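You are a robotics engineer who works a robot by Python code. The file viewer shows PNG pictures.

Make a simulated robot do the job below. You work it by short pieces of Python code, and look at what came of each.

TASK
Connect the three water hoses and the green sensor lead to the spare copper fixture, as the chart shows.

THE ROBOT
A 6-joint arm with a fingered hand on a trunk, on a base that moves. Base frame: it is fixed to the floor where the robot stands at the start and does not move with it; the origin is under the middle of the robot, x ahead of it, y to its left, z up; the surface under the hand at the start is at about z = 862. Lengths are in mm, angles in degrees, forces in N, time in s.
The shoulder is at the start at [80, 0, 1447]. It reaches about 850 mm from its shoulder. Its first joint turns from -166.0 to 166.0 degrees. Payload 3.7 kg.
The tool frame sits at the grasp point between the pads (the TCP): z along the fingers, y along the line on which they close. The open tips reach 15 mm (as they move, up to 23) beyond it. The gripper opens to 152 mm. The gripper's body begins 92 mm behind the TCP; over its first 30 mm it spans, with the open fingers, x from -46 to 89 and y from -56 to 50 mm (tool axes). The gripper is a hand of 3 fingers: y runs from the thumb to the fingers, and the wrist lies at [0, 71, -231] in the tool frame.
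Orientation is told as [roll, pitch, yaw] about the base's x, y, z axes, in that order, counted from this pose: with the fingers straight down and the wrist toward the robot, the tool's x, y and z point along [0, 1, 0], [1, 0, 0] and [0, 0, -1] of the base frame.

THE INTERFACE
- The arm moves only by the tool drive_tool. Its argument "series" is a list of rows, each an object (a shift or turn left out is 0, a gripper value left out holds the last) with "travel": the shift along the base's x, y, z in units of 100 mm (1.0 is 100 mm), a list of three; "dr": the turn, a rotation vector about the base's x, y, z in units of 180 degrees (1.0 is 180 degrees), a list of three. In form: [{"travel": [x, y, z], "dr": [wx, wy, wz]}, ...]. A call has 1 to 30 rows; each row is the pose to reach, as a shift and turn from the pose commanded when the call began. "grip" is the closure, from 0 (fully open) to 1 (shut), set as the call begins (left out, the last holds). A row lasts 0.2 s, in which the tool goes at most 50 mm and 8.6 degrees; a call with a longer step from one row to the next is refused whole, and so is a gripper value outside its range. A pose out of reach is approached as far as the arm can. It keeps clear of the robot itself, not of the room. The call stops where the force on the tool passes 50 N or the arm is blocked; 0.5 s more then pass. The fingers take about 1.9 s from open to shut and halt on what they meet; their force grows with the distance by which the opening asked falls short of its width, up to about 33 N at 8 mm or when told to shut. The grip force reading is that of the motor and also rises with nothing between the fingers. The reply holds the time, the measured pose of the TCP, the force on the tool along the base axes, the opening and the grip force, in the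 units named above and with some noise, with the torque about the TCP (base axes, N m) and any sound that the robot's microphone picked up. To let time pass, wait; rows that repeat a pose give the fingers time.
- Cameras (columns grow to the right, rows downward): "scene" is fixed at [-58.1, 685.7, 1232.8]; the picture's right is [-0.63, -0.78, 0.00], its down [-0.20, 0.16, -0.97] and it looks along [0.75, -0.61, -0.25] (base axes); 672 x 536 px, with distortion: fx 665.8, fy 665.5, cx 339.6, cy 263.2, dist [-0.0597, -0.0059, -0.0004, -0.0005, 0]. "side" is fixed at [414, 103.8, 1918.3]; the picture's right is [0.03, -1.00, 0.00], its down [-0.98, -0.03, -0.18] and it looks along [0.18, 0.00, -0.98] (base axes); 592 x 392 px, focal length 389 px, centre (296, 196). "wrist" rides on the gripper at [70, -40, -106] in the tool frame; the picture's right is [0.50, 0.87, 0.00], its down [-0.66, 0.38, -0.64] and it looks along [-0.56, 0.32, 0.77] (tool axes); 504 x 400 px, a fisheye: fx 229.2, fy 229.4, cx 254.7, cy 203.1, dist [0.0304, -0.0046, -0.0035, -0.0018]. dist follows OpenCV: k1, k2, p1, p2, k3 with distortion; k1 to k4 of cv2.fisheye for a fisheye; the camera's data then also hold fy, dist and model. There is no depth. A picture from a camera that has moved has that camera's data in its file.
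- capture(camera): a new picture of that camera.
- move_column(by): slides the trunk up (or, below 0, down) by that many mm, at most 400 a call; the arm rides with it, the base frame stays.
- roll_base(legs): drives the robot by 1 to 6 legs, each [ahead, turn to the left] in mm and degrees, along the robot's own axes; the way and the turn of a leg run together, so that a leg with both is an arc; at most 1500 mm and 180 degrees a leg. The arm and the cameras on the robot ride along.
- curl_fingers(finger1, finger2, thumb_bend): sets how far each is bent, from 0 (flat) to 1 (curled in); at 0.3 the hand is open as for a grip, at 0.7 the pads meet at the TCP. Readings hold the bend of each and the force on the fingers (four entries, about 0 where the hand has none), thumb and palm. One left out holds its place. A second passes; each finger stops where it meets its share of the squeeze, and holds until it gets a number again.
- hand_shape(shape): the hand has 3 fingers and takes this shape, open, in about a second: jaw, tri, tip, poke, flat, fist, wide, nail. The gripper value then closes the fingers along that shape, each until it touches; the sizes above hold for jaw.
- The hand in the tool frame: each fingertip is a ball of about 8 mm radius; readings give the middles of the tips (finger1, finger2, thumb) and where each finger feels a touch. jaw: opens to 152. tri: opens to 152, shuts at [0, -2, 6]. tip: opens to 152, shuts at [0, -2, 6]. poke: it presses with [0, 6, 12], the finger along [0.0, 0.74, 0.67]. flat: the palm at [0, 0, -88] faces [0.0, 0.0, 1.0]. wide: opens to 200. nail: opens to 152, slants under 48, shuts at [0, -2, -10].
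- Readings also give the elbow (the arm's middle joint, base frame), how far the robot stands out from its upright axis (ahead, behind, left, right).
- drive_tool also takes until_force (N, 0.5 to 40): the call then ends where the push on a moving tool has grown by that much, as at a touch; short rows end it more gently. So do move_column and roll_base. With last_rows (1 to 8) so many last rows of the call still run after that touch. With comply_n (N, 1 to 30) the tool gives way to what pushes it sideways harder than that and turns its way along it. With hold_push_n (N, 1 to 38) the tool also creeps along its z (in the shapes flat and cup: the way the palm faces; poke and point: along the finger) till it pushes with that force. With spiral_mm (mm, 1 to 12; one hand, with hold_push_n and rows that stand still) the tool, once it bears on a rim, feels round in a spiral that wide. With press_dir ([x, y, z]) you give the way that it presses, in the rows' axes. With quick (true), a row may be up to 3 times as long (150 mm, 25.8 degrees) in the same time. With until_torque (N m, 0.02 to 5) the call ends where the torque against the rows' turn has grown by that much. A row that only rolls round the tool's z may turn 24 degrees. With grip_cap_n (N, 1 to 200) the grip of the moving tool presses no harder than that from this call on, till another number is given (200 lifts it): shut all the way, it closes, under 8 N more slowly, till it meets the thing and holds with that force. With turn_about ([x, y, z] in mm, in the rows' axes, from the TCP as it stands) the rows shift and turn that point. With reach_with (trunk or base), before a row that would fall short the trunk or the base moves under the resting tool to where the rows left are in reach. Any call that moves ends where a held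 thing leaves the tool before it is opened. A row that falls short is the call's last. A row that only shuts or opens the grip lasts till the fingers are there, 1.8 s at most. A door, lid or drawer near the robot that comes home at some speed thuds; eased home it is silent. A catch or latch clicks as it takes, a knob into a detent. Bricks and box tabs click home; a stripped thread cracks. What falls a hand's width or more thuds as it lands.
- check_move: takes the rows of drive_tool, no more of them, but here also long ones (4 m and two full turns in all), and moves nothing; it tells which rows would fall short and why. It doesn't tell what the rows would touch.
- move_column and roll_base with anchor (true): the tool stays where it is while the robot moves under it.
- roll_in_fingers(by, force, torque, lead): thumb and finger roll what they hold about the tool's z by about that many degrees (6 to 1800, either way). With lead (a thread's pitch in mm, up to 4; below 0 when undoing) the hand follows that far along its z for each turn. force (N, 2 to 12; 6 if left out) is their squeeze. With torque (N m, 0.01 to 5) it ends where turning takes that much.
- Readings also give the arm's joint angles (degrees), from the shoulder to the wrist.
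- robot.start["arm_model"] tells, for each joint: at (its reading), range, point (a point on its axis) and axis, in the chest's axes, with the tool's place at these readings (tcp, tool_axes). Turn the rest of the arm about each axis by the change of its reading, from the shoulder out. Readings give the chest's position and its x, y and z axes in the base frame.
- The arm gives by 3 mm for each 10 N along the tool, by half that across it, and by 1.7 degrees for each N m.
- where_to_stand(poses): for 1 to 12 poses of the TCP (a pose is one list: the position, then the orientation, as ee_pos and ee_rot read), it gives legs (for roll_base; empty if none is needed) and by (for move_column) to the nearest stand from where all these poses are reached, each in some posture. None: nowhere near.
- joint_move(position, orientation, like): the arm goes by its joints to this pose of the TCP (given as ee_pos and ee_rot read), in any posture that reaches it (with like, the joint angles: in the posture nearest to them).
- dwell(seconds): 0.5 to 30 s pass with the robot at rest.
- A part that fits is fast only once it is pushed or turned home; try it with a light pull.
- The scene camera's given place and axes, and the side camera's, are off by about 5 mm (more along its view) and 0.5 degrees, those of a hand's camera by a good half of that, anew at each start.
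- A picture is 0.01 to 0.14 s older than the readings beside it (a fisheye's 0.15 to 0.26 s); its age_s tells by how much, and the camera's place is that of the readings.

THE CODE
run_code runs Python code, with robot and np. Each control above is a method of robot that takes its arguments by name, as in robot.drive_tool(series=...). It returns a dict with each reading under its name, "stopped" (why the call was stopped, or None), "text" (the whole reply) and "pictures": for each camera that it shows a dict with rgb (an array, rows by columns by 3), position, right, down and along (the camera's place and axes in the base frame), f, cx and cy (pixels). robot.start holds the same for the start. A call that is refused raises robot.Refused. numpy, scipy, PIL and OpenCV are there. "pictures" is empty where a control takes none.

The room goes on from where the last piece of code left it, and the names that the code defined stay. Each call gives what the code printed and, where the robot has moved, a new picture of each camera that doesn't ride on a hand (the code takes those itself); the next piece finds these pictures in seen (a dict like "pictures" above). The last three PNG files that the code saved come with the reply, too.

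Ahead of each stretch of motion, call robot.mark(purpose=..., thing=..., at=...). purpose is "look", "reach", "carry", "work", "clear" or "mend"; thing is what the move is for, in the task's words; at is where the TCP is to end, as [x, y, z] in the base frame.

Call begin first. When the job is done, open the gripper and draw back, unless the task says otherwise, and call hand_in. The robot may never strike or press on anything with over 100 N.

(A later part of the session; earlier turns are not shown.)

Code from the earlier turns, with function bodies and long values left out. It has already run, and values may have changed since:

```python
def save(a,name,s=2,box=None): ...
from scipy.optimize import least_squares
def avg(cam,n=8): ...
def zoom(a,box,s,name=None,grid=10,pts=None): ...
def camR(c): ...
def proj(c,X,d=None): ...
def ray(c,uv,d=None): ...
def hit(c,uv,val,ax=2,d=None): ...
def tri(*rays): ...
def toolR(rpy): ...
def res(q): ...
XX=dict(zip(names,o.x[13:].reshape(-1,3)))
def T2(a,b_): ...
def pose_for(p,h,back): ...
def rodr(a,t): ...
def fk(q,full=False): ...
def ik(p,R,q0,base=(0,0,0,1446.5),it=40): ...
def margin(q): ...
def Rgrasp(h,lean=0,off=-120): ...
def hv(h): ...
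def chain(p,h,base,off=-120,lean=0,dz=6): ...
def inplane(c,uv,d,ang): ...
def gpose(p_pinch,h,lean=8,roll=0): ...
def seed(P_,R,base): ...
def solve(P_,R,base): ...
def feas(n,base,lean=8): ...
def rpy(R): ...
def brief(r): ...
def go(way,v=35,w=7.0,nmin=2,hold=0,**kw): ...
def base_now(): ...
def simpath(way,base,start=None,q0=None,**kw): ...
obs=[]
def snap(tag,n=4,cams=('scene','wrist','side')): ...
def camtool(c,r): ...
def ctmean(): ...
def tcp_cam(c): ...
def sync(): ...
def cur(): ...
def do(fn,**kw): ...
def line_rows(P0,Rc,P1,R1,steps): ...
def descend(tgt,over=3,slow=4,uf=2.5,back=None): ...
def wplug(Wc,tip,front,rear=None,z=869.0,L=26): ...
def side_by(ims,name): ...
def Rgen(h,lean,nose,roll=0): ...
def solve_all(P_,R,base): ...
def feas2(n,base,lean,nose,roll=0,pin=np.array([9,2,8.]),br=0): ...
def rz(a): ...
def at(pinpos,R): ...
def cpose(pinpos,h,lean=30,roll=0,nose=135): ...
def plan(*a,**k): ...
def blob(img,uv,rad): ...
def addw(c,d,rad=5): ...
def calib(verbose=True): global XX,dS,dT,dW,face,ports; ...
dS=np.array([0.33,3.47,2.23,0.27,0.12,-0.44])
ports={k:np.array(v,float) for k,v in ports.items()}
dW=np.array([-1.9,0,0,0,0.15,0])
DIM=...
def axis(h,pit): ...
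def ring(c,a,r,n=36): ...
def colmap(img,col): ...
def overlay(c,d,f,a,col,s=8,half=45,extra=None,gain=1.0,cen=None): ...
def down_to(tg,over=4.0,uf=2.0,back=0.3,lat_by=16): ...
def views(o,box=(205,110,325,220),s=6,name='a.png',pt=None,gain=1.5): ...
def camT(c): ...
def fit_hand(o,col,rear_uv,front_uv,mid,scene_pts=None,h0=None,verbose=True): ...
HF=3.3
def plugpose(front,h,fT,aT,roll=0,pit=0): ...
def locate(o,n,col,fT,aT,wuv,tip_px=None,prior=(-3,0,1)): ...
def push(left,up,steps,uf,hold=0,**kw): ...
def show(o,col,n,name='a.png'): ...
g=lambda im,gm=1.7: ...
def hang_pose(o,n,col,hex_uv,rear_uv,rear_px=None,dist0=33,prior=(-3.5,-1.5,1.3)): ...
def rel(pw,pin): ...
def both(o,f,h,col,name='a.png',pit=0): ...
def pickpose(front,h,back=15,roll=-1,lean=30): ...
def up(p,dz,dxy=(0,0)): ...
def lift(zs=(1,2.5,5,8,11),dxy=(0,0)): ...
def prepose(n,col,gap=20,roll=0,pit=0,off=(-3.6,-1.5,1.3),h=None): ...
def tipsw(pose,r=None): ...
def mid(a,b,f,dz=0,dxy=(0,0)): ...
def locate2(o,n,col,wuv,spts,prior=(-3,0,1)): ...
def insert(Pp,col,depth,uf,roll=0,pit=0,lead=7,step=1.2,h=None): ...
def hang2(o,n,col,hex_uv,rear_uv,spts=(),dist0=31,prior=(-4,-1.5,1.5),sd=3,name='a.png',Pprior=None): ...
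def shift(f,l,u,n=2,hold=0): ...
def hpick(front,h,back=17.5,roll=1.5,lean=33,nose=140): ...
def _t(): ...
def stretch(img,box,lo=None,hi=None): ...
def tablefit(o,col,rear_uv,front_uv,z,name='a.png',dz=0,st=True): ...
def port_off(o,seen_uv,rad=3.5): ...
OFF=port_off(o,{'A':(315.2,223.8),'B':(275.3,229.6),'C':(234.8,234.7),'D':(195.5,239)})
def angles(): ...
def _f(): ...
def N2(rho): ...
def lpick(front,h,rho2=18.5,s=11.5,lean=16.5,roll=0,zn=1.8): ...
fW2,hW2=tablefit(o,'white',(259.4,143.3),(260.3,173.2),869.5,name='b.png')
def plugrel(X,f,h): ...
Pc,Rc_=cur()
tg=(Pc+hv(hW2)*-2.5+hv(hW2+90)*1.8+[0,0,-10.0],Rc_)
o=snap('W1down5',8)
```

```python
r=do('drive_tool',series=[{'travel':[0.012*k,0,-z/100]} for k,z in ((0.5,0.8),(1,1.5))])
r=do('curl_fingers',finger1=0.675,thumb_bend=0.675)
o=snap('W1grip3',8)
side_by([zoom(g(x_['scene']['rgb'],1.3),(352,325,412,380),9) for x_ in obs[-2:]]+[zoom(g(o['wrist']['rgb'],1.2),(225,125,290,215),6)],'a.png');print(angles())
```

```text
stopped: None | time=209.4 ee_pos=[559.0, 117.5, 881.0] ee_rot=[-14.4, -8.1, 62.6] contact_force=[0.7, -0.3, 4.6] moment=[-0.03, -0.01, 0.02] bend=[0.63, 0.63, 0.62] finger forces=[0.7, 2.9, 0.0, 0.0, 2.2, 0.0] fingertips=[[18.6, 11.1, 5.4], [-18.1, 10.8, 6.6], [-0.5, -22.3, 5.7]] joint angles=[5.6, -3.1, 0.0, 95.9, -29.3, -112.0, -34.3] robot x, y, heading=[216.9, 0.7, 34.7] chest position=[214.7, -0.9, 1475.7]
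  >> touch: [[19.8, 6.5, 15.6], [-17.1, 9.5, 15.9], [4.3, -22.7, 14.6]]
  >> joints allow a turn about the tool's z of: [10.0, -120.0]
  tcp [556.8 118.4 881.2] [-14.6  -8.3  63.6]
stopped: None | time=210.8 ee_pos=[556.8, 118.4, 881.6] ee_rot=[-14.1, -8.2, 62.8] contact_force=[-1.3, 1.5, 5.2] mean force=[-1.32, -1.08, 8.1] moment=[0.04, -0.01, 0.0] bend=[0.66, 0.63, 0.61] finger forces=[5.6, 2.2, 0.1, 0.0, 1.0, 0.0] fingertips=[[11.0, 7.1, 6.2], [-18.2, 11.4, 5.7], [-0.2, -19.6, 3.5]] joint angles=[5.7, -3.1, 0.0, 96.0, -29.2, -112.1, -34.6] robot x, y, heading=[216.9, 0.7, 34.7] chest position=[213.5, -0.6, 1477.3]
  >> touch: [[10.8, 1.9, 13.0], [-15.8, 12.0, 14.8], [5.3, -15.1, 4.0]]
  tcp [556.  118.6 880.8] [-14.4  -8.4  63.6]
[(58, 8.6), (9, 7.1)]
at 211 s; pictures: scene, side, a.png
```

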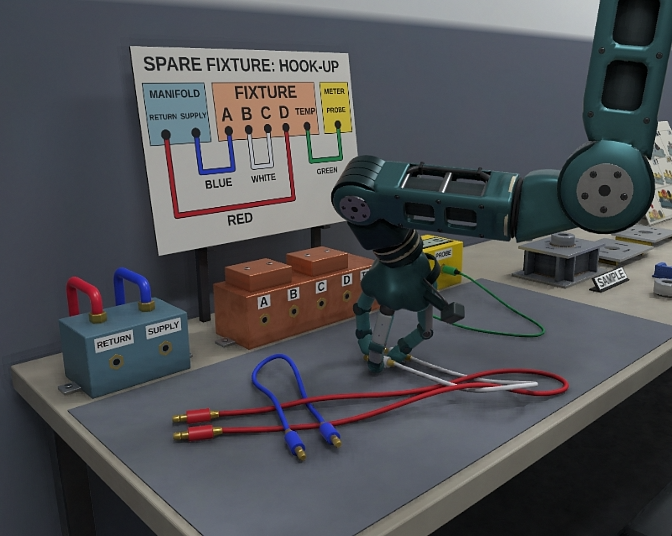

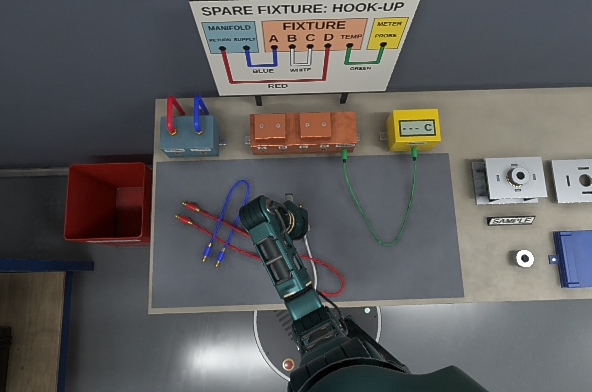

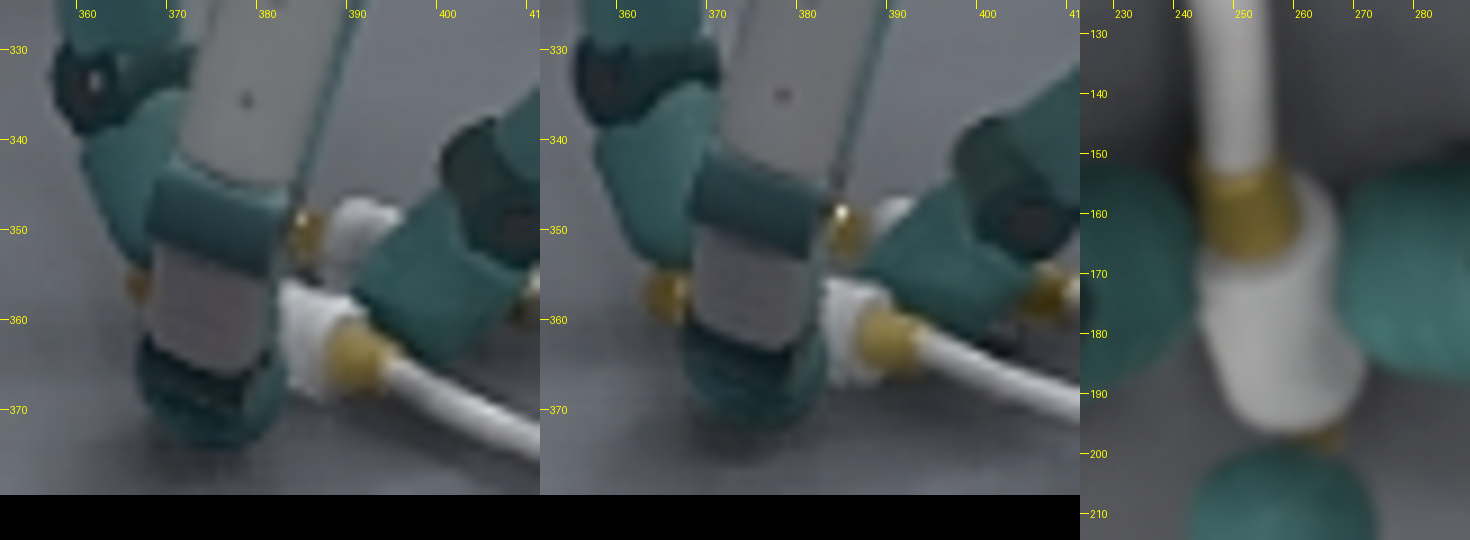

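```python
r=do('dwell',seconds=0.6)
o=snap('W1grip3b',8)
side_by([zoom(g(x_['scene']['rgb'],1.3),(352,325,412,380),9) for x_ in obs[-2:]]+[zoom(g(o['wrist']['rgb'],1.2),(225,125,290,215),6)],'a.png');print(angles())
```

```text
stopped: None | time=211.7 ee_pos=[559.0, 118.8, 882.7] ee_rot=[-14.6, -8.4, 62.7] contact_force=[0.9, -0.1, 7.4] mean force=[0.24, 1.05, 7.73] moment=[0.02, -0.09, 0.01] bend=[0.66, 0.64, 0.64] finger forces=[3.4, 6.6, 0.1, 0.0, 2.5, 0.0] fingertips=[[13.3, 7.8, 8.5], [-15.9, 9.0, 7.1], [0.0, -16.4, 4.1]] joint angles=[5.7, -3.1, 0.0, 96.2, -29.4, -112.1, -34.5] robot x, y, heading=[216.9, 0.7, 34.7] chest position=[213.4, -0.2, 1476.7]
  >> touch: [[9.2, 2.3, 9.0], [-13.8, 10.9, 15.3], [4.1, -11.7, 6.0]]
  tcp [557.4 118.4 882. ] [-14.8  -8.5  63.6]
[(2, 6.9), (19, 6.5)]
at 212 s; pictures: scene, side, a.png
```

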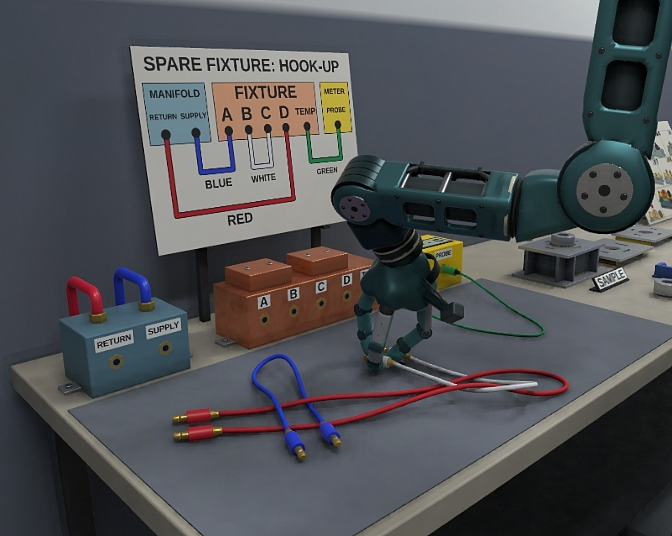

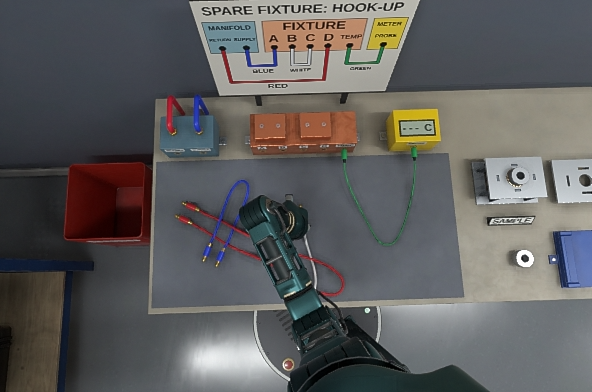

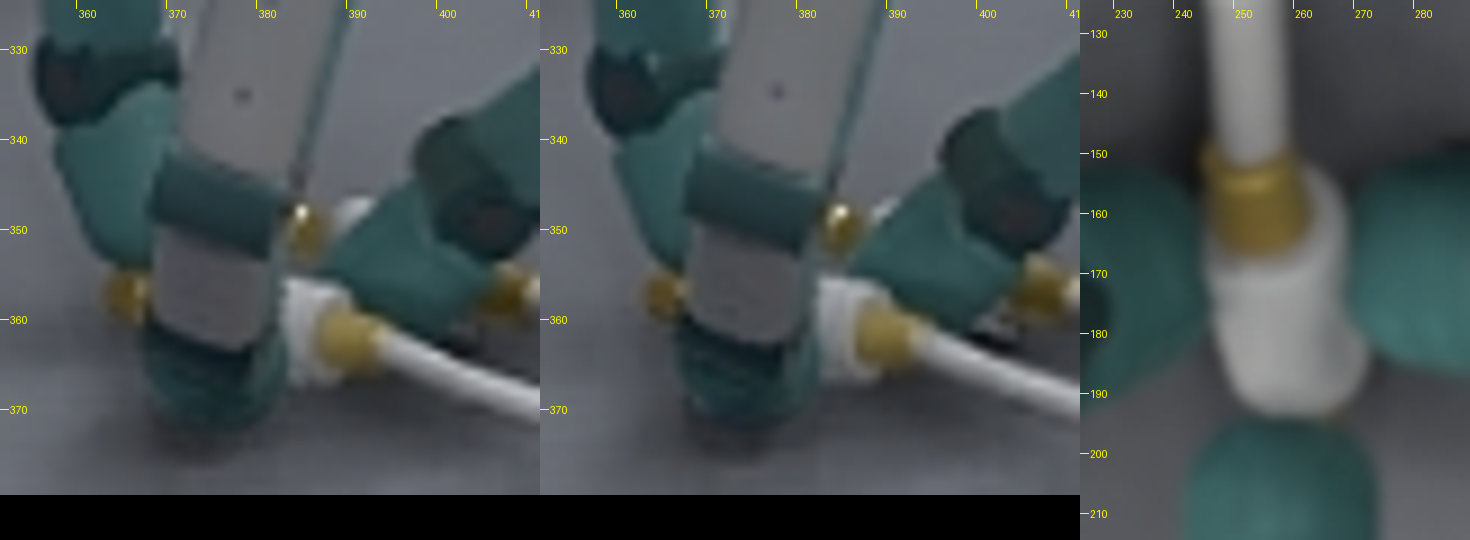

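```python
r=do('curl_fingers',finger2=0.0)
o=snap('W1grip3c',8)
side_by([zoom(g(x_['scene']['rgb'],1.3),(352,325,412,380),9) for x_ in obs[-2:]]+[zoom(g(o['wrist']['rgb'],1.2),(225,125,290,215),6)],'a.png');print(angles())
```

```text
stopped: None | time=213.2 ee_pos=[557.0, 119.2, 880.2] ee_rot=[-14.0, -8.1, 62.7] contact_force=[0.5, 2.2, 4.5] mean force=[0.7, 1.62, 4.87] moment=[0.04, 0.03, -0.02] bend=[0.66, 0.29, 0.64] finger forces=[7.9, 0.0, 0.1, 0.1, 2.7, 0.0] fingertips=[[13.9, 7.1, 7.1], [-73.6, 43.5, 4.0], [0.0, -16.4, 4.1]] joint angles=[5.8, -3.0, 0.0, 95.8, -29.2, -112.0, -34.6] robot x, y, heading=[216.9, 0.7, 34.7] chest position=[213.7, 0.2, 1476.7]
  >> touch: [[12.0, 2.3, 13.5], -, [4.2, -12.0, 6.2]]
  tcp [556.5 117.8 880.5] [-14.4  -8.4  63.6]
[(51, 8.2), (22, 6.4)]
at 213 s; pictures: scene, side, a.png
```

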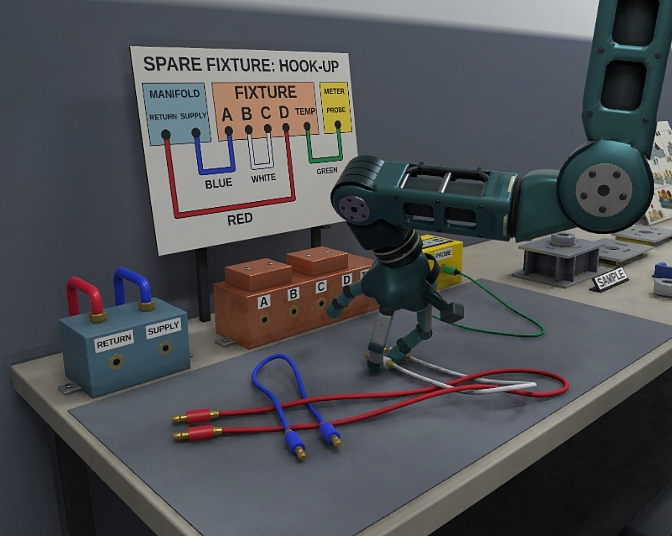

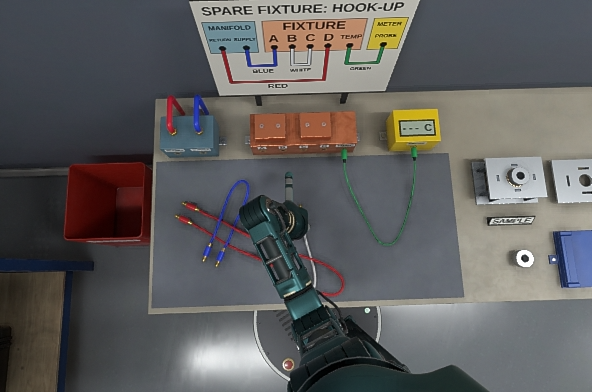

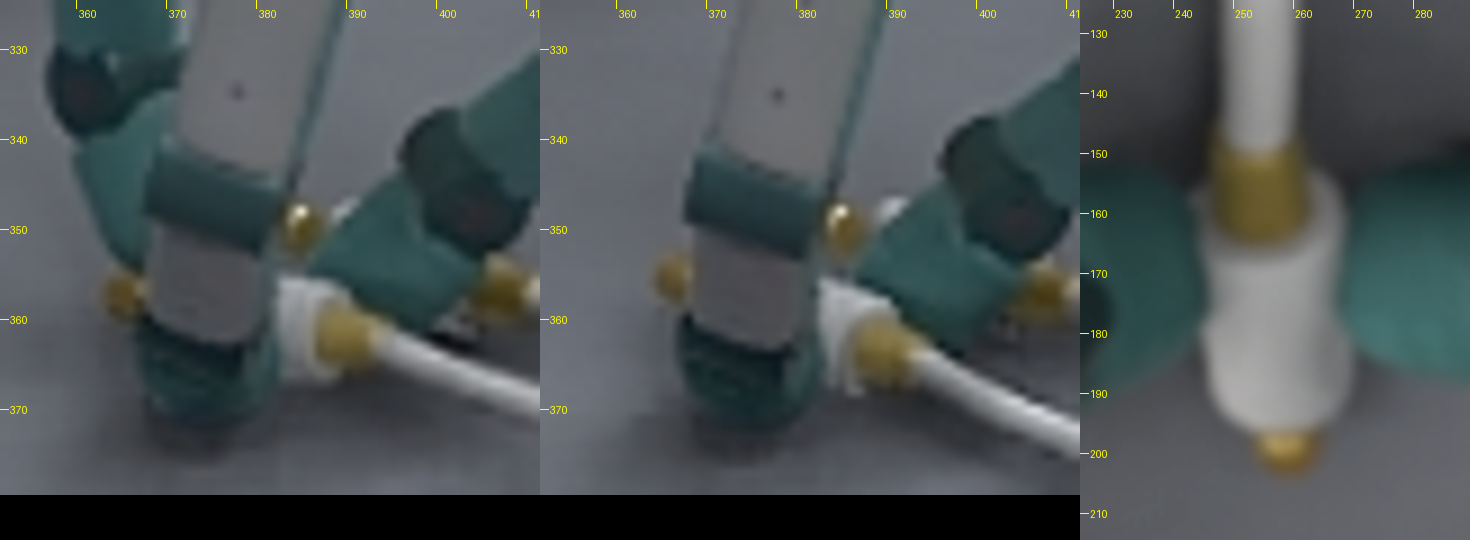

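```python
P_,R_=cur()
piv=R_@np.array([7,-4.5,6.])
rows=[{'travel':[0,0,z/100],'dr':(hv(hW2+90)*(-p/180)).tolist()} for z,p in ((1,0),(2,0.3),(3,1.0),(4.5,1.8),(6,2.5),(6,2.5),(6,2.5))]
r=do('drive_tool',series=rows,turn_about=piv.tolist())
o=snap('W1test',8)
side_by([zoom(g(x_['scene']['rgb'],1.3),(352,325,422,385),8) for x_ in obs[-2:]]+[zoom(g(o['wrist']['rgb'],1.2),(225,125,290,215),6)],'a.png');print(angles())
```

```text
stopped: None | time=215.0 ee_pos=[557.1, 118.3, 884.6] ee_rot=[-16.0, -9.3, 63.0] contact_force=[0.1, -0.7, -0.3] mean force=[0.3, 0.17, -0.17] moment=[-0.01, -0.03, -0.01] bend=[0.65, 0.07, 0.64] finger forces=[2.2, 0.0, 0.1, 0.0, 1.8, 0.1] fingertips=[[14.2, 8.1, 7.9], [-96.3, 54.9, -8.4], [-0.4, -15.9, 3.7]] joint angles=[5.0, -4.5, 0.0, 98.0, -29.7, -111.2, -33.2] robot x, y, heading=[216.8, 0.7, 34.7] chest position=[213.9, -0.1, 1476.7]
  >> touch: [[10.2, 2.5, 7.8], -, [4.0, -11.1, 6.8]]
  >> joints allow a turn about the tool's z of: [10.0, -110.0]
  tcp [556.4 117.8 885. ] [-16.4  -9.3  63.9]
[(-2, 6.9), (28, 7.2)]
at 215 s; pictures: scene, side, a.png
```

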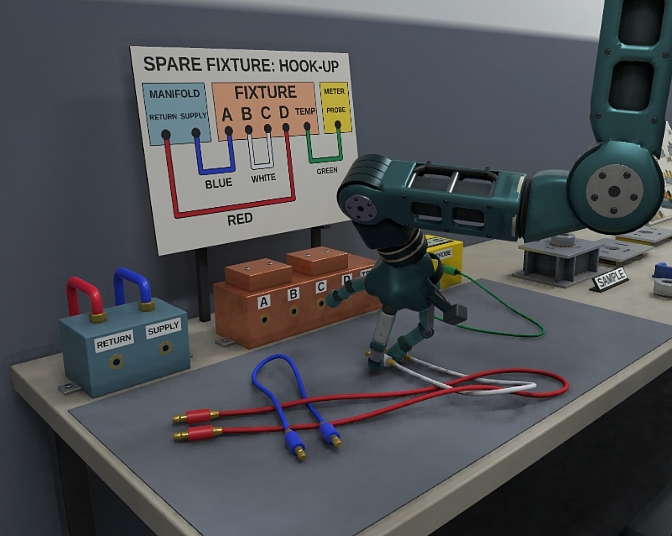

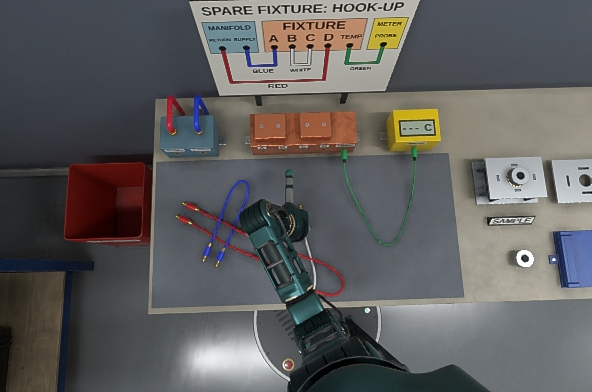

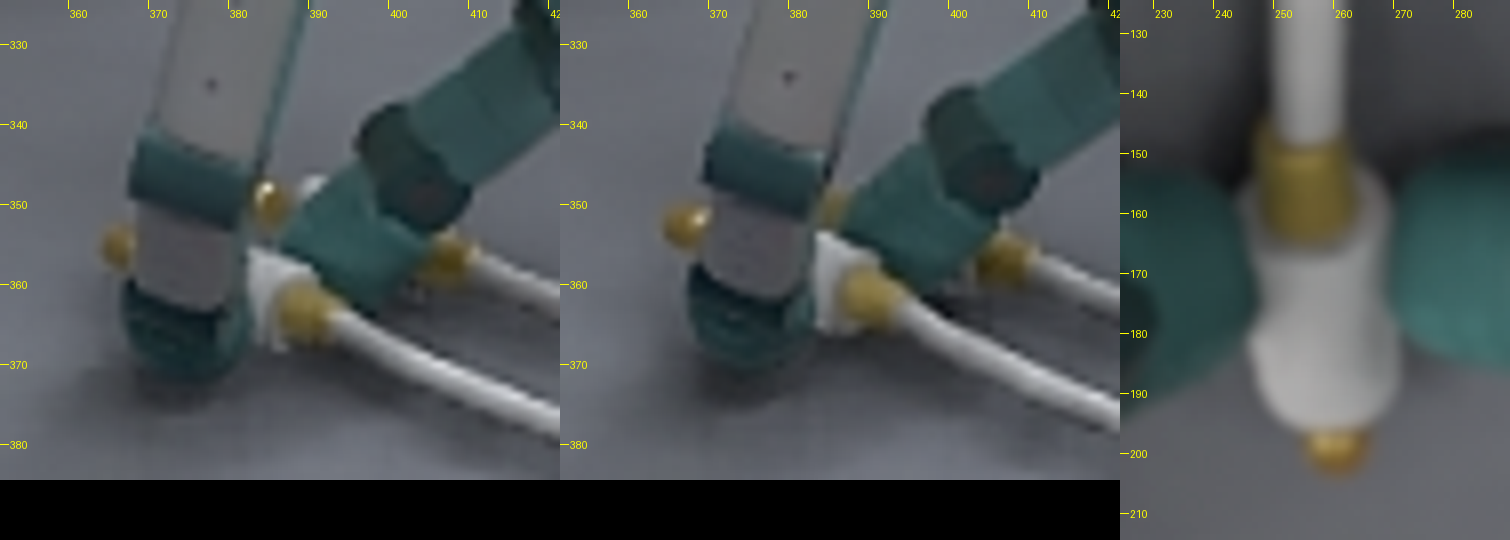

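```python
def fit2(o,col,rear_uv,front_uv,spts=(),dl=2.5,back=16.5,p0=0,name='a.png',offp=None):
    D=DIM[col]; c=o['wrist']; P_,R_=tcp_cam(c); tp=o['r']['fingertips']; m=P_+R_@((np.array(tp[0])+np.array(tp[2]))/2)-[0,0,dl]
    offp=-OFF if offp is None else offp
    a0=R_@np.array([-.8,.45,.35]); h0=np.degrees(np.arctan2(a0[1],a0[0]))
    def res(q):
        f=q[:3];a=axis(q[3],q[4]); off=q[5:8]; e=m-f
        R=[(proj(c,f-a*D['L'],dW)[0]-rear_uv)/.4,(proj(c,f,dW)[0]-front_uv)/.4,np.cross(e,a)/1.3,[(e@a+back)/3.0],[(q[4]-p0)/8],(off-offp)/2.5]
        for s_,uv in spts: R.append((proj(o['scene'],f+a*s_+off,dS)[0]-np.array(uv))/.4)
        return np.concatenate(R)
    s=least_squares(res,np.r_[m+15*a0,h0,p0,offp]); q=s.x; a=axis(q[3],q[4]); f=q[:3]
    fT_=R_.T@(f-P_); aT_=R_.T@a
    print('front',f,'head %.1f pitch %.1f'%(q[3],q[4]),'off',q[5:8],'tool',fT_,aT_.round(3).tolist(),'rms %.2f'%np.std(s.fun),'pinch behind front %.1f'%((f-m)@a),'rel lean %.1f nose %.1f'%(np.degrees(np.arcsin(aT_[2])),np.degrees(np.arctan2(aT_[1],aT_[0]))))
    ex=[(f-a*36,4,'cyan')]
    side_by([overlay(c,dW,f,a,col,s=9,half=45,extra=ex,gain=1.2),overlay(o['scene'],dS,f+q[5:8],a,col,s=13,half=30,gain=1.3,extra=[(e[0]+q[5:8],e[1],e[2]) for e in ex])],name)
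    return fT_,aT_
fT,aT=fit2(o,'white',(256.8,158.3),(258.7,187.5),[(16,(364.5,352.3)),(-36,(393.3,362.8))],p0=2.5)
def fingers_world(pose,f1=None,th=None):
    """rough joint points of the three fingers: (point, radius)"""
    P_,R_=pose; out=[]
    def chain(ang,pts): 
        u=np.array([np.cos(np.radians(ang)),np.sin(np.radians(ang)),0]); return [P_+R_@(u*r_+[0,0,z_]) for r_,z_ in pts]
    def link(rho): return [(rho,6),(rho+15.5,-10.5),(42+0.5*rho,-40.5),(39,-92)]
    return {'f2':chain(150,[(115,-13.8),(103.9,-30.9),(81,-58.3),(39,-92)]),'f1':chain(30,link(f1 or 16)),'th':chain(-90,link(th or 16))}
def showf(pose,n,**kw):
    for k,v in fingers_world(pose,**kw).items(): print(k,[plugrel(p,ports[n]+OFF,HF).tolist() for p in v[:3]])
    print('cam',plugrel(pose[0]+pose[1]@np.array([70,-40,-106]),ports[n]+OFF,HF))
for dep in (-20,10):
    tg=plugpose(ports['B']+OFF+hv(HF)*dep-axis(HF,9)*16,HF,fT,aT,roll=20,pit=9); print(dep,rpy(tg[1]),margin(solve_all(tg[0],tg[1],base_now())[0]).round(0)); showf(tg,'B')
print([plugrel(XX[k],ports['B'],HF) for k in ('s1','s2','s3','s4')])
```

```text
front [567.4 117.8 875.4] head 5.3 pitch 1.4 off [ 5.6  1.3 -3.2] tool [-6.6  3.2 12.7] [-0.801, 0.519, 0.299] rms 0.92 pinch behind front 16.6 rel lean 17.4 nose 147.1
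-20 [ -7.9 -36.2  60.9] [136.  72.  58. 157.  23. 122.]
f2 [[50.0, -29.8, 61.1], [32.7, -35.0, 70.4], [0.2, -42.5, 83.3]]
f1 [[-52.8, 12.7, 3.4], [-67.2, 19.1, 19.7], [-88.8, 22.4, 47.3]]
th [[-52.2, -12.0, -9.2], [-66.0, -29.5, -5.2], [-86.9, -54.7, 7.9]]
cam [-166.2  -33.5   58.4]
10 [ -7.9 -36.2  60.9] [136.  77.  65. 157.  24. 122.]
f2 [[80.0, -29.8, 61.1], [62.7, -35.0, 70.4], [30.2, -42.5, 83.3]]
f1 [[-22.8, 12.7, 3.4], [-37.2, 19.1, 19.7], [-58.8, 22.4, 47.3]]
th [[-22.2, -12.0, -9.2], [-36.0, -29.5, -5.2], [-56.9, -54.7, 7.9]]
cam [-136.2  -33.5   58.4]
[array([42. , 52.1, 69.5]), array([41.3, 11.1, 69.8]), array([ 41.5, -63.8,  69.5]), array([  41.9, -105.9,   68.8])]
at 215 s; pictures: a.png
```

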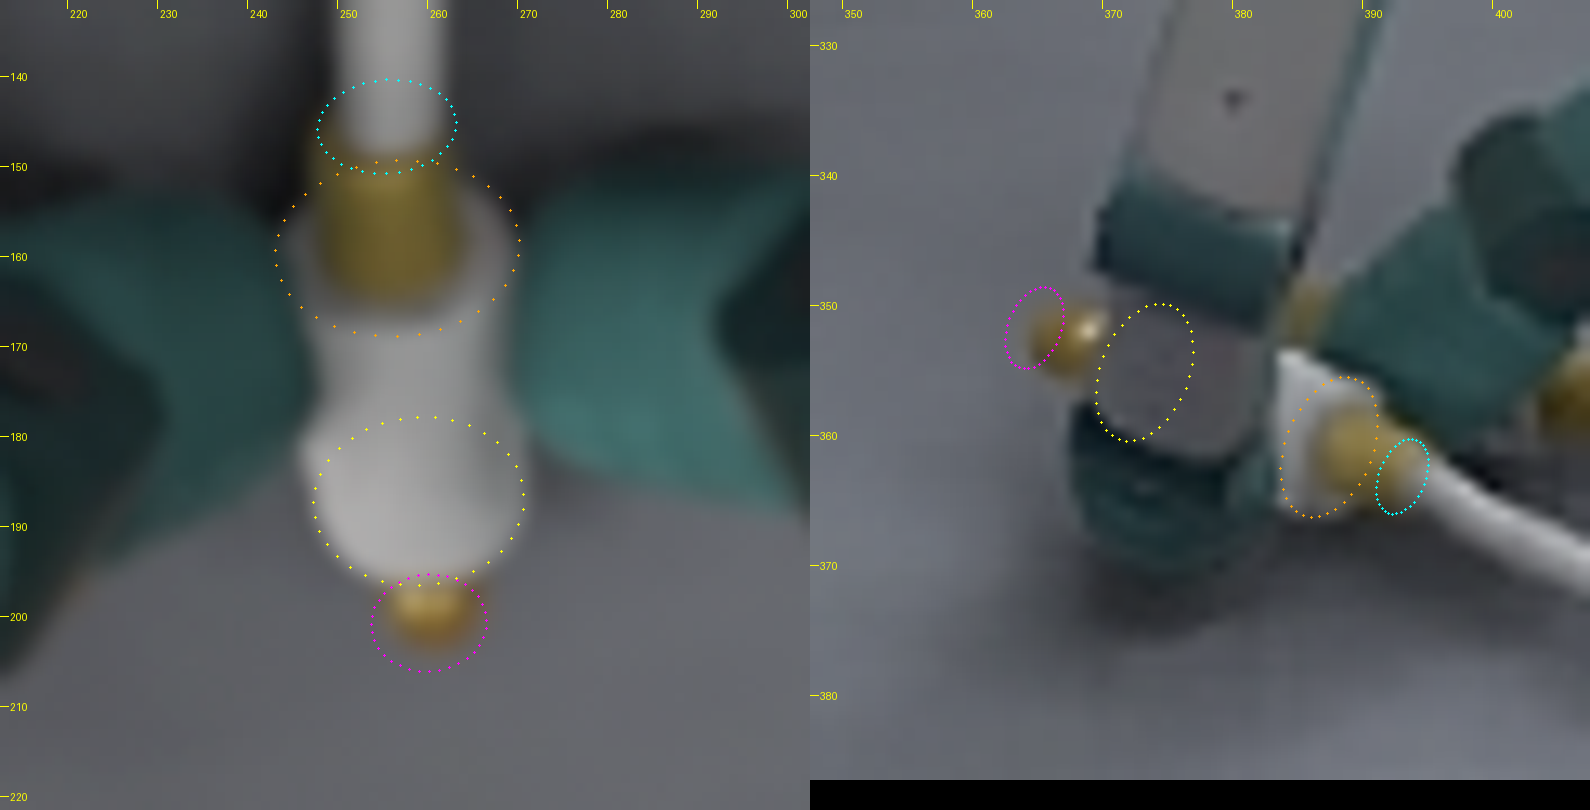

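```python
for c_ in ('white','red','blue'): DIM[c_]['nr']=3.2
def plugpose(front,h,fT,aT,roll=0,pit=0):
    """tool pose that puts the held plug's front face at `front`; roll 0 = tool z in the plug's upright plane"""
    e1=np.array(aT)/np.linalg.norm(aT); e2=np.cross([0,0,-1.],e1);e2/=np.linalg.norm(e2);e3=np.cross(e1,e2)
    w1=axis(h,pit);w2=hv(h+90);w3=np.cross(w1,w2)
    R=rodr(w1,np.radians(roll))@np.array([w1,w2,w3]).T@np.array([e1,e2,e3])
    return np.array(front,float)-R@fT,R
def tippose(n,dep,roll,pit,dz=0,dl=0,col='white',P=None,h=None):
    P=ports[n]+OFF if P is None else P; h=HF if h is None else h
    return plugpose(P+hv(HF)*dep+hv(HF+90)*dl+[0,0,dz]-axis(h,pit)*DIM[col]['n'],h,fT,aT,roll,pit)
w1=tippose('B',-108,13,8,dz=-6,dl=-2); w2=tippose('B',-15,15,9,dz=1.5)
for w_ in (w1,w2): showf(w_,'B'); print(w_[0])
way=[w1,w2]; print(simpath(way,base_now(),v=12,w=3))
robot.mark(purpose='carry',thing='white hose, left plug to B',at=w2[0].tolist())
r=go(way,v=12,w=3)
o=snap('preB',8)
P_,R_=tcp_cam(o['wrist']);f=P_+R_@fT;a=R_@aT
side_by([overlay(o['wrist'],dW,f,a,'white',gain=1.3,s=8,half=55,cen=(260,190)),overlay(o['scene'],dS,f-OFF,a,'white',s=12,half=30,gain=1.4)],'a.png');print(angles())
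```

```text
f2 [[-37.7, -19.8, 59.3], [-55.0, -22.2, 69.7], [-87.4, -25.4, 84.5]]
f1 [[-140.3, 12.3, -5.1], [-154.2, 22.7, 9.5], [-175.1, 32.9, 36.0]]
th [[-140.8, -14.6, -11.9], [-155.0, -30.2, -3.8], [-176.4, -51.1, 14.9]]
cam [-253.9  -16.3   60.4]
[591.2 129.6 897.4]
f2 [[54.3, -19.7, 67.3], [36.8, -22.5, 77.4], [4.2, -26.4, 91.5]]
f1 [[-47.4, 14.1, 2.3], [-61.6, 23.9, 17.0], [-83.0, 33.1, 43.5]]
th [[-47.6, -12.5, -5.4], [-61.9, -28.5, 1.9], [-83.5, -50.1, 19.5]]
cam [-162.   -17.3   64.8]
[683.8 136.6 904.4]
([5, 6, 8, 10, 12, 14, 14, 15, 15, 15, 16, 16, 17, 17, 18], array([ 20.2,   7.9,  87.9, -18. , -96.4, -42.3]))
stopped: None | time=218.4 ee_pos=[685.5, 136.7, 905.3] ee_rot=[-14.3, -26.5, 62.1] contact_force=[0.2, -0.2, -0.2] moment=[0.01, -0.02, 0.01] bend=[0.65, 0.07, 0.64] finger forces=[1.8, 0.0, 0.0, 0.1, 2.0, 0.0] fingertips=[[14.2, 8.1, 7.9], [-96.3, 54.9, -8.4], [-0.4, -15.9, 3.7]] joint angles=[20.0, 8.3, 0.0, 87.6, -18.0, -97.0, -41.7] robot x, y, heading=[216.8, 0.7, 34.7] chest position=[214.9, -1.0, 1477.8]
  >> touch: [[10.2, 2.2, 9.2], -, [3.8, -10.5, 6.0]]
  >> joints allow a turn about the tool's z of: [220.0, -110.0]
  tcp [681.9 136.4 904.6] [-14.8 -26.7  62.9]
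[(23, 7.2), (4, 7.2)]
at 218 s; pictures: scene, side, a.png
```

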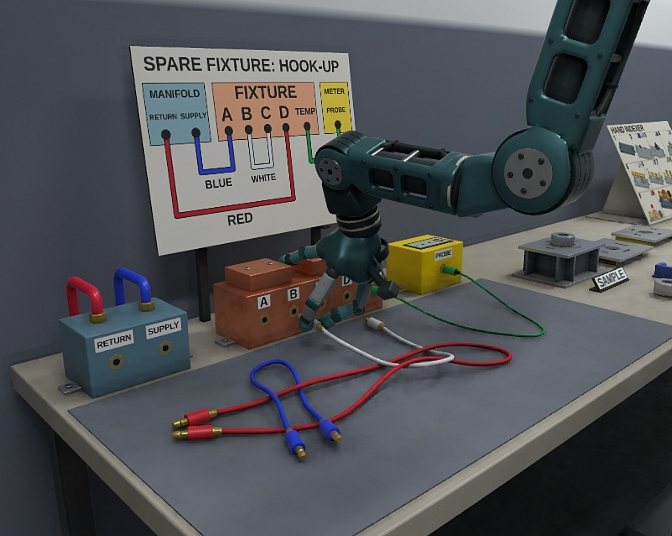

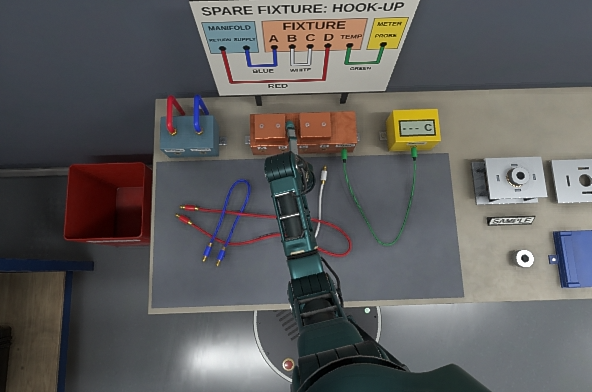

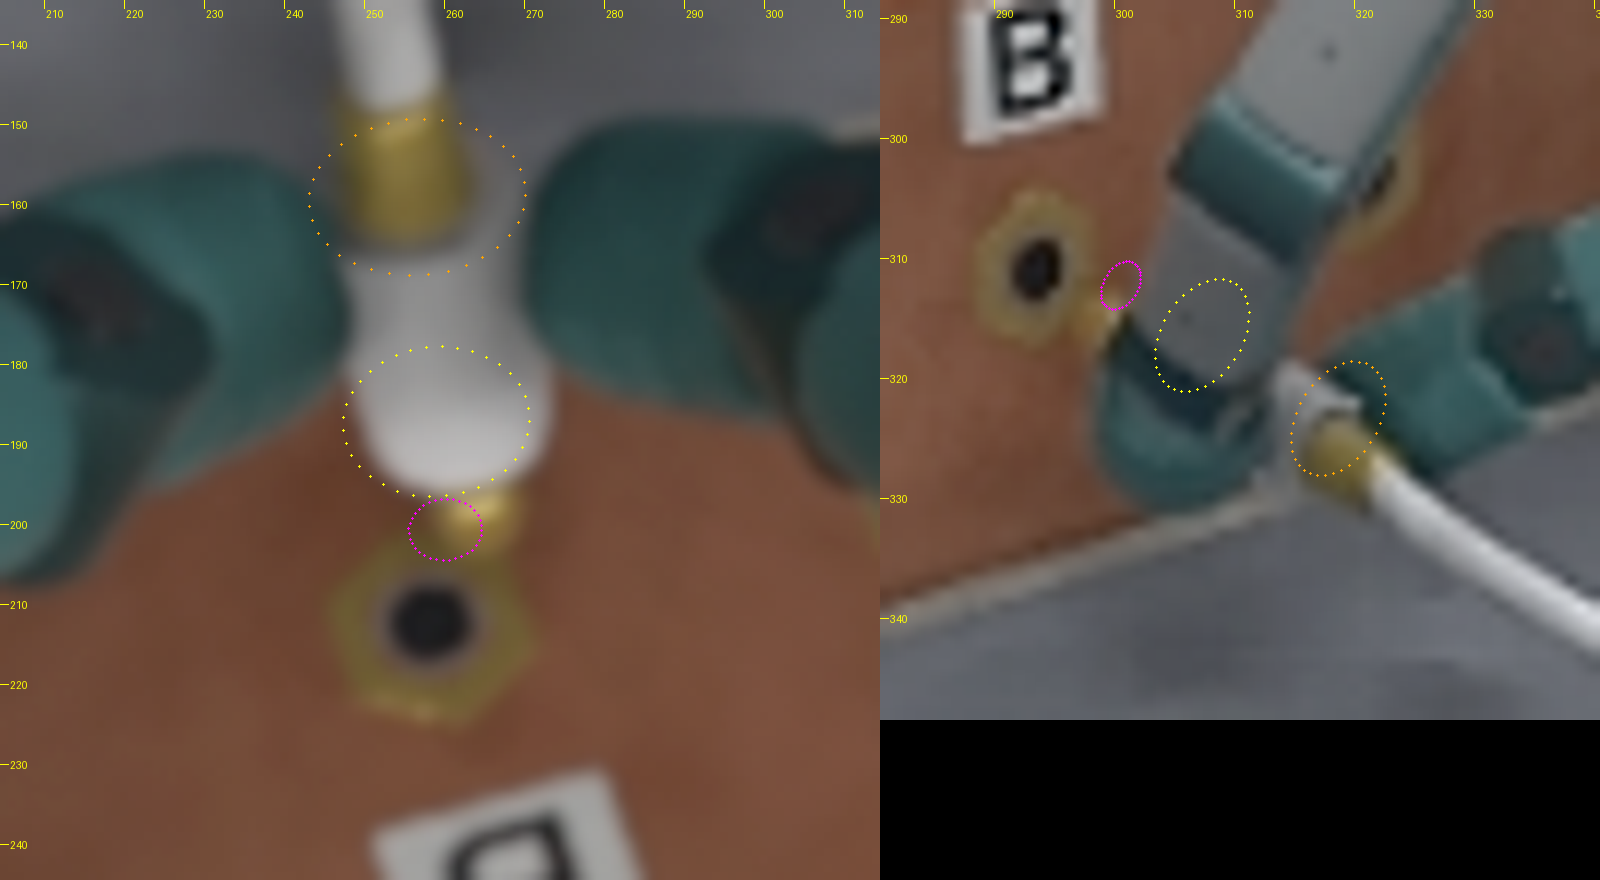

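```python
fT,aT=fit2(o,'white',(256.2,158.0),(261.3,186.8),[(16,(297.8,314.8)),(-36,(322.0,328.3))],p0=9,offp=np.array([4,0,-3]))
wuv=blob(o['wrist']['rgb'],(258.3,212.3),7.0);print(wuv)
Pp,e=locate2(o,'B','white',wuv,[(16,np.array([297.8,314.8])),(-36,np.array([322.0,328.3]))],prior=(-5,0,1.5))
```

```text
front [693.2 140.2 897.1] head 7.1 pitch 10.2 off [ 5.9  1.5 -1.5] tool [-5.4  4.2 12.4] [-0.765, 0.573, 0.295] rms 0.44 pinch behind front 16.4 rel lean 17.2 nose 143.1
[258.4 212.3]
port [725.2 138.7 901.1] vs map [-7.1 -0.4  2.3] ahead 16.2 left -4.4 up 1.2 plug head 7.1 pitch 10.2 [-0.1 -0.2 -0.7 -0.1  0.3  0.3 -0.1  0.2  0.8]
at 218 s; pictures: a.png
```

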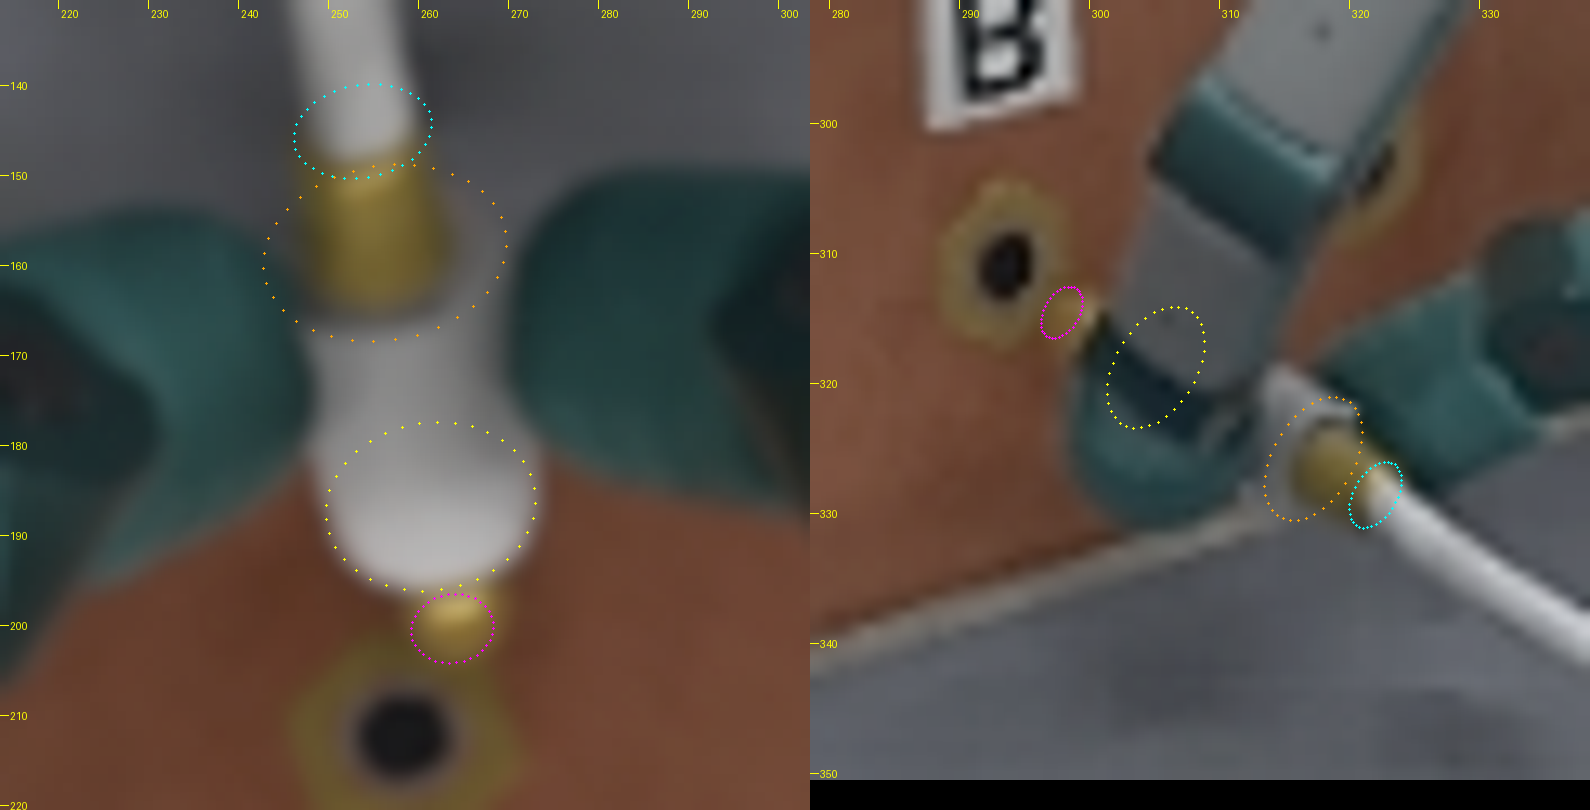

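```python
tg=tippose('B',-3.5,12,6,P=Pp,h=4.5); showf(tg,'B')
robot.mark(purpose='work',thing='white hose, plug into B',at=(tg[0]+hv(HF)*14).tolist())
r=go([tg],v=5,w=2)
o=snap('preB2',8)
P_,R_=tcp_cam(o['wrist']);f=P_+R_@fT;a=R_@aT
side_by([overlay(o['wrist'],dW,f,a,'white',gain=1.3,s=10,half=40,cen=(260,185),extra=[(Pp,3.8,'cyan'),(Pp,9.7,'cyan')]),overlay(o['scene'],dS,f+ports['B']-Pp,a,'white',s=16,half=25,gain=1.4)],'a.png');print(angles())
```

```text
f2 [[68.4, -25.8, 64.3], [51.6, -27.6, 75.7], [19.9, -29.7, 92.0]]
f1 [[-36.1, 11.1, 5.8], [-48.7, 21.9, 21.2], [-67.7, 32.6, 48.9]]
th [[-38.0, -15.6, -1.2], [-52.4, -30.8, 7.5], [-73.6, -51.0, 27.1]]
cam [-147.1  -13.6   76.9]
stopped: stopped in row 4: the held thing left the tool; the commanded pose is now the measured one | time=220.0 ee_pos=[697.3, 135.3, 908.9] ee_rot=[-11.2, -23.4, 57.7] contact_force=[0.0, 0.6, -0.5] moment=[0.01, -0.01, -0.02] bend=[0.67, 0.0, 0.65] finger forces=[0.0, 0.0, 0.0, 0.0, 0.0, 0.0] fingertips=[[11.9, 7.6, 6.8], [-99.4, 57.2, -12.0], [-0.2, -14.6, 3.1]] joint angles=[20.3, 13.7, 0.0, 81.6, -18.3, -101.2, -40.4] robot x, y, heading=[216.9, 0.7, 34.7] chest position=[214.5, -0.9, 1477.8]
  >> joints allow a turn about the tool's z of: [220.0, -120.0]
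  >> stopped in row 4: the held thing left the tool; the commanded pose is now the measured one
  tcp [697.1 134.3 907.8] [-11.7 -23.7  58.7]
[]
at 220 s; pictures: scene, side, a.png
```

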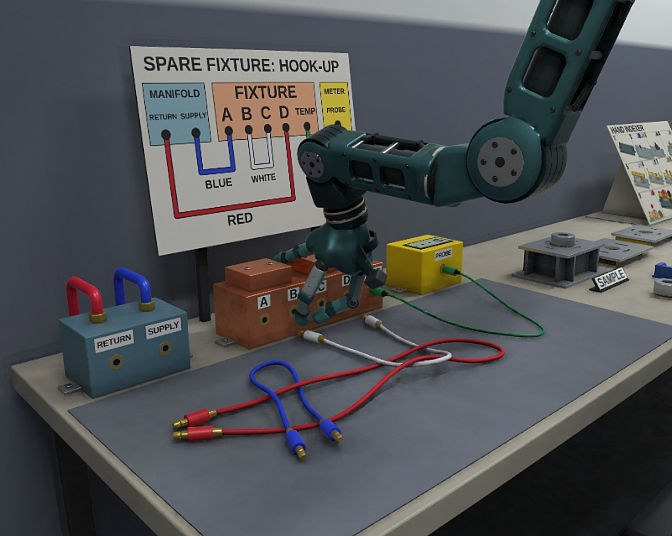

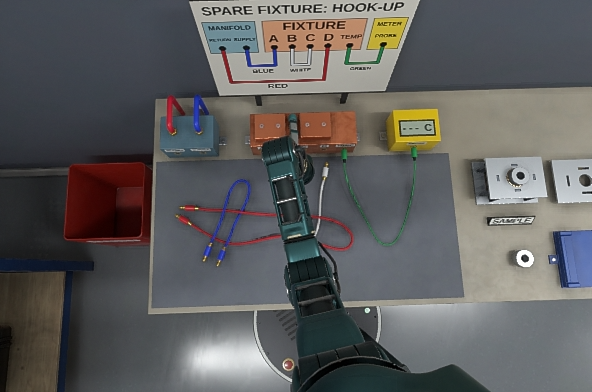

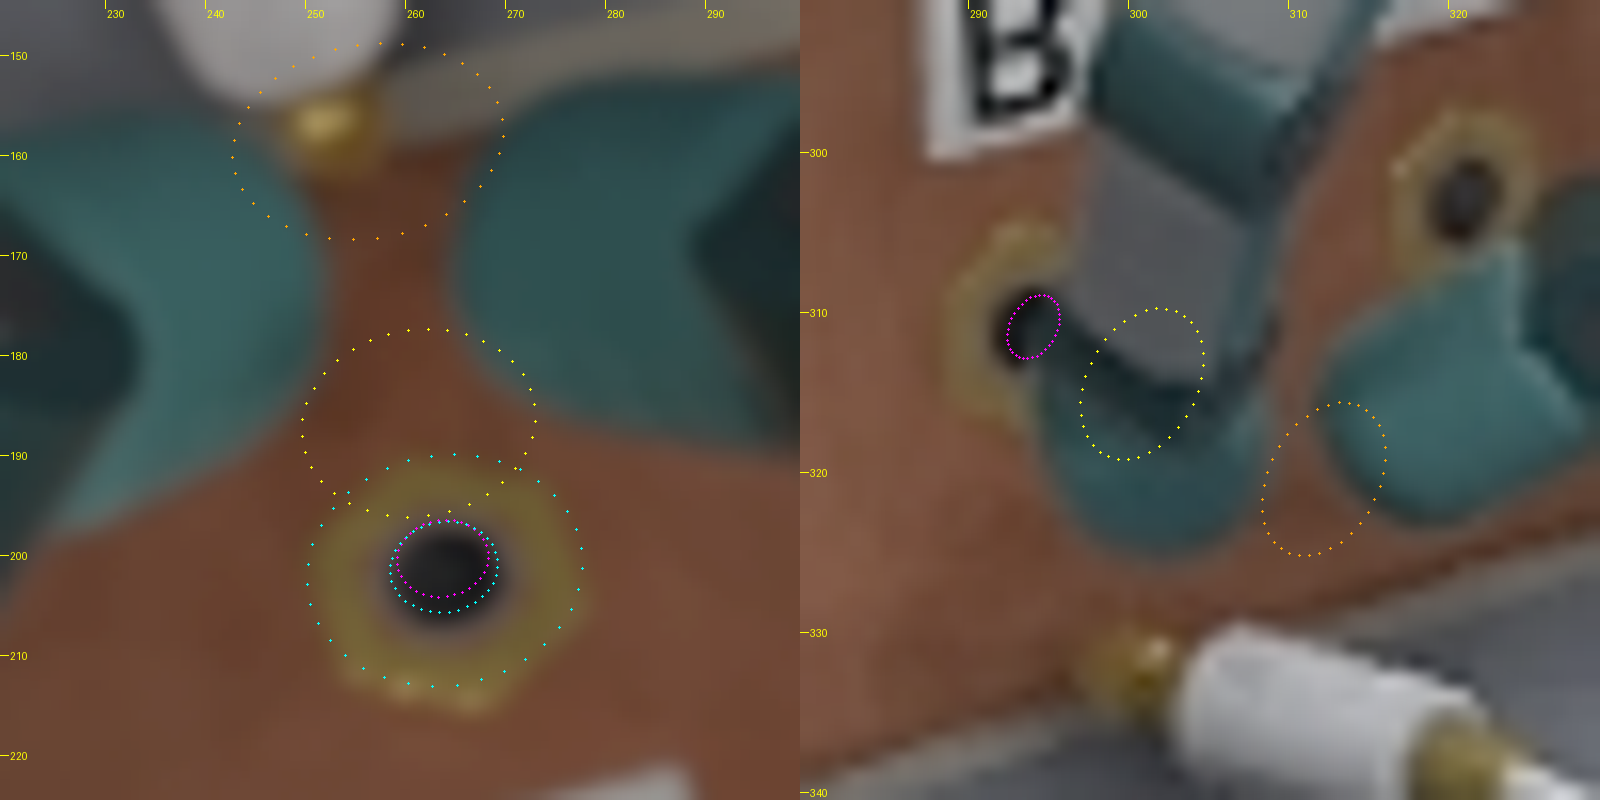

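```python
side_by([zoom(g(o['scene']['rgb'],1.3),(285,295,425,380),8),zoom(g(o['side']['rgb'],1.2),(305,145,360,205),11)],'a.png')
zoom(g(o['side']['rgb'],1.2),(160,130,380,290),6,name='b.png')
```

```text
at 220 s; pictures: a.png, b.png
```

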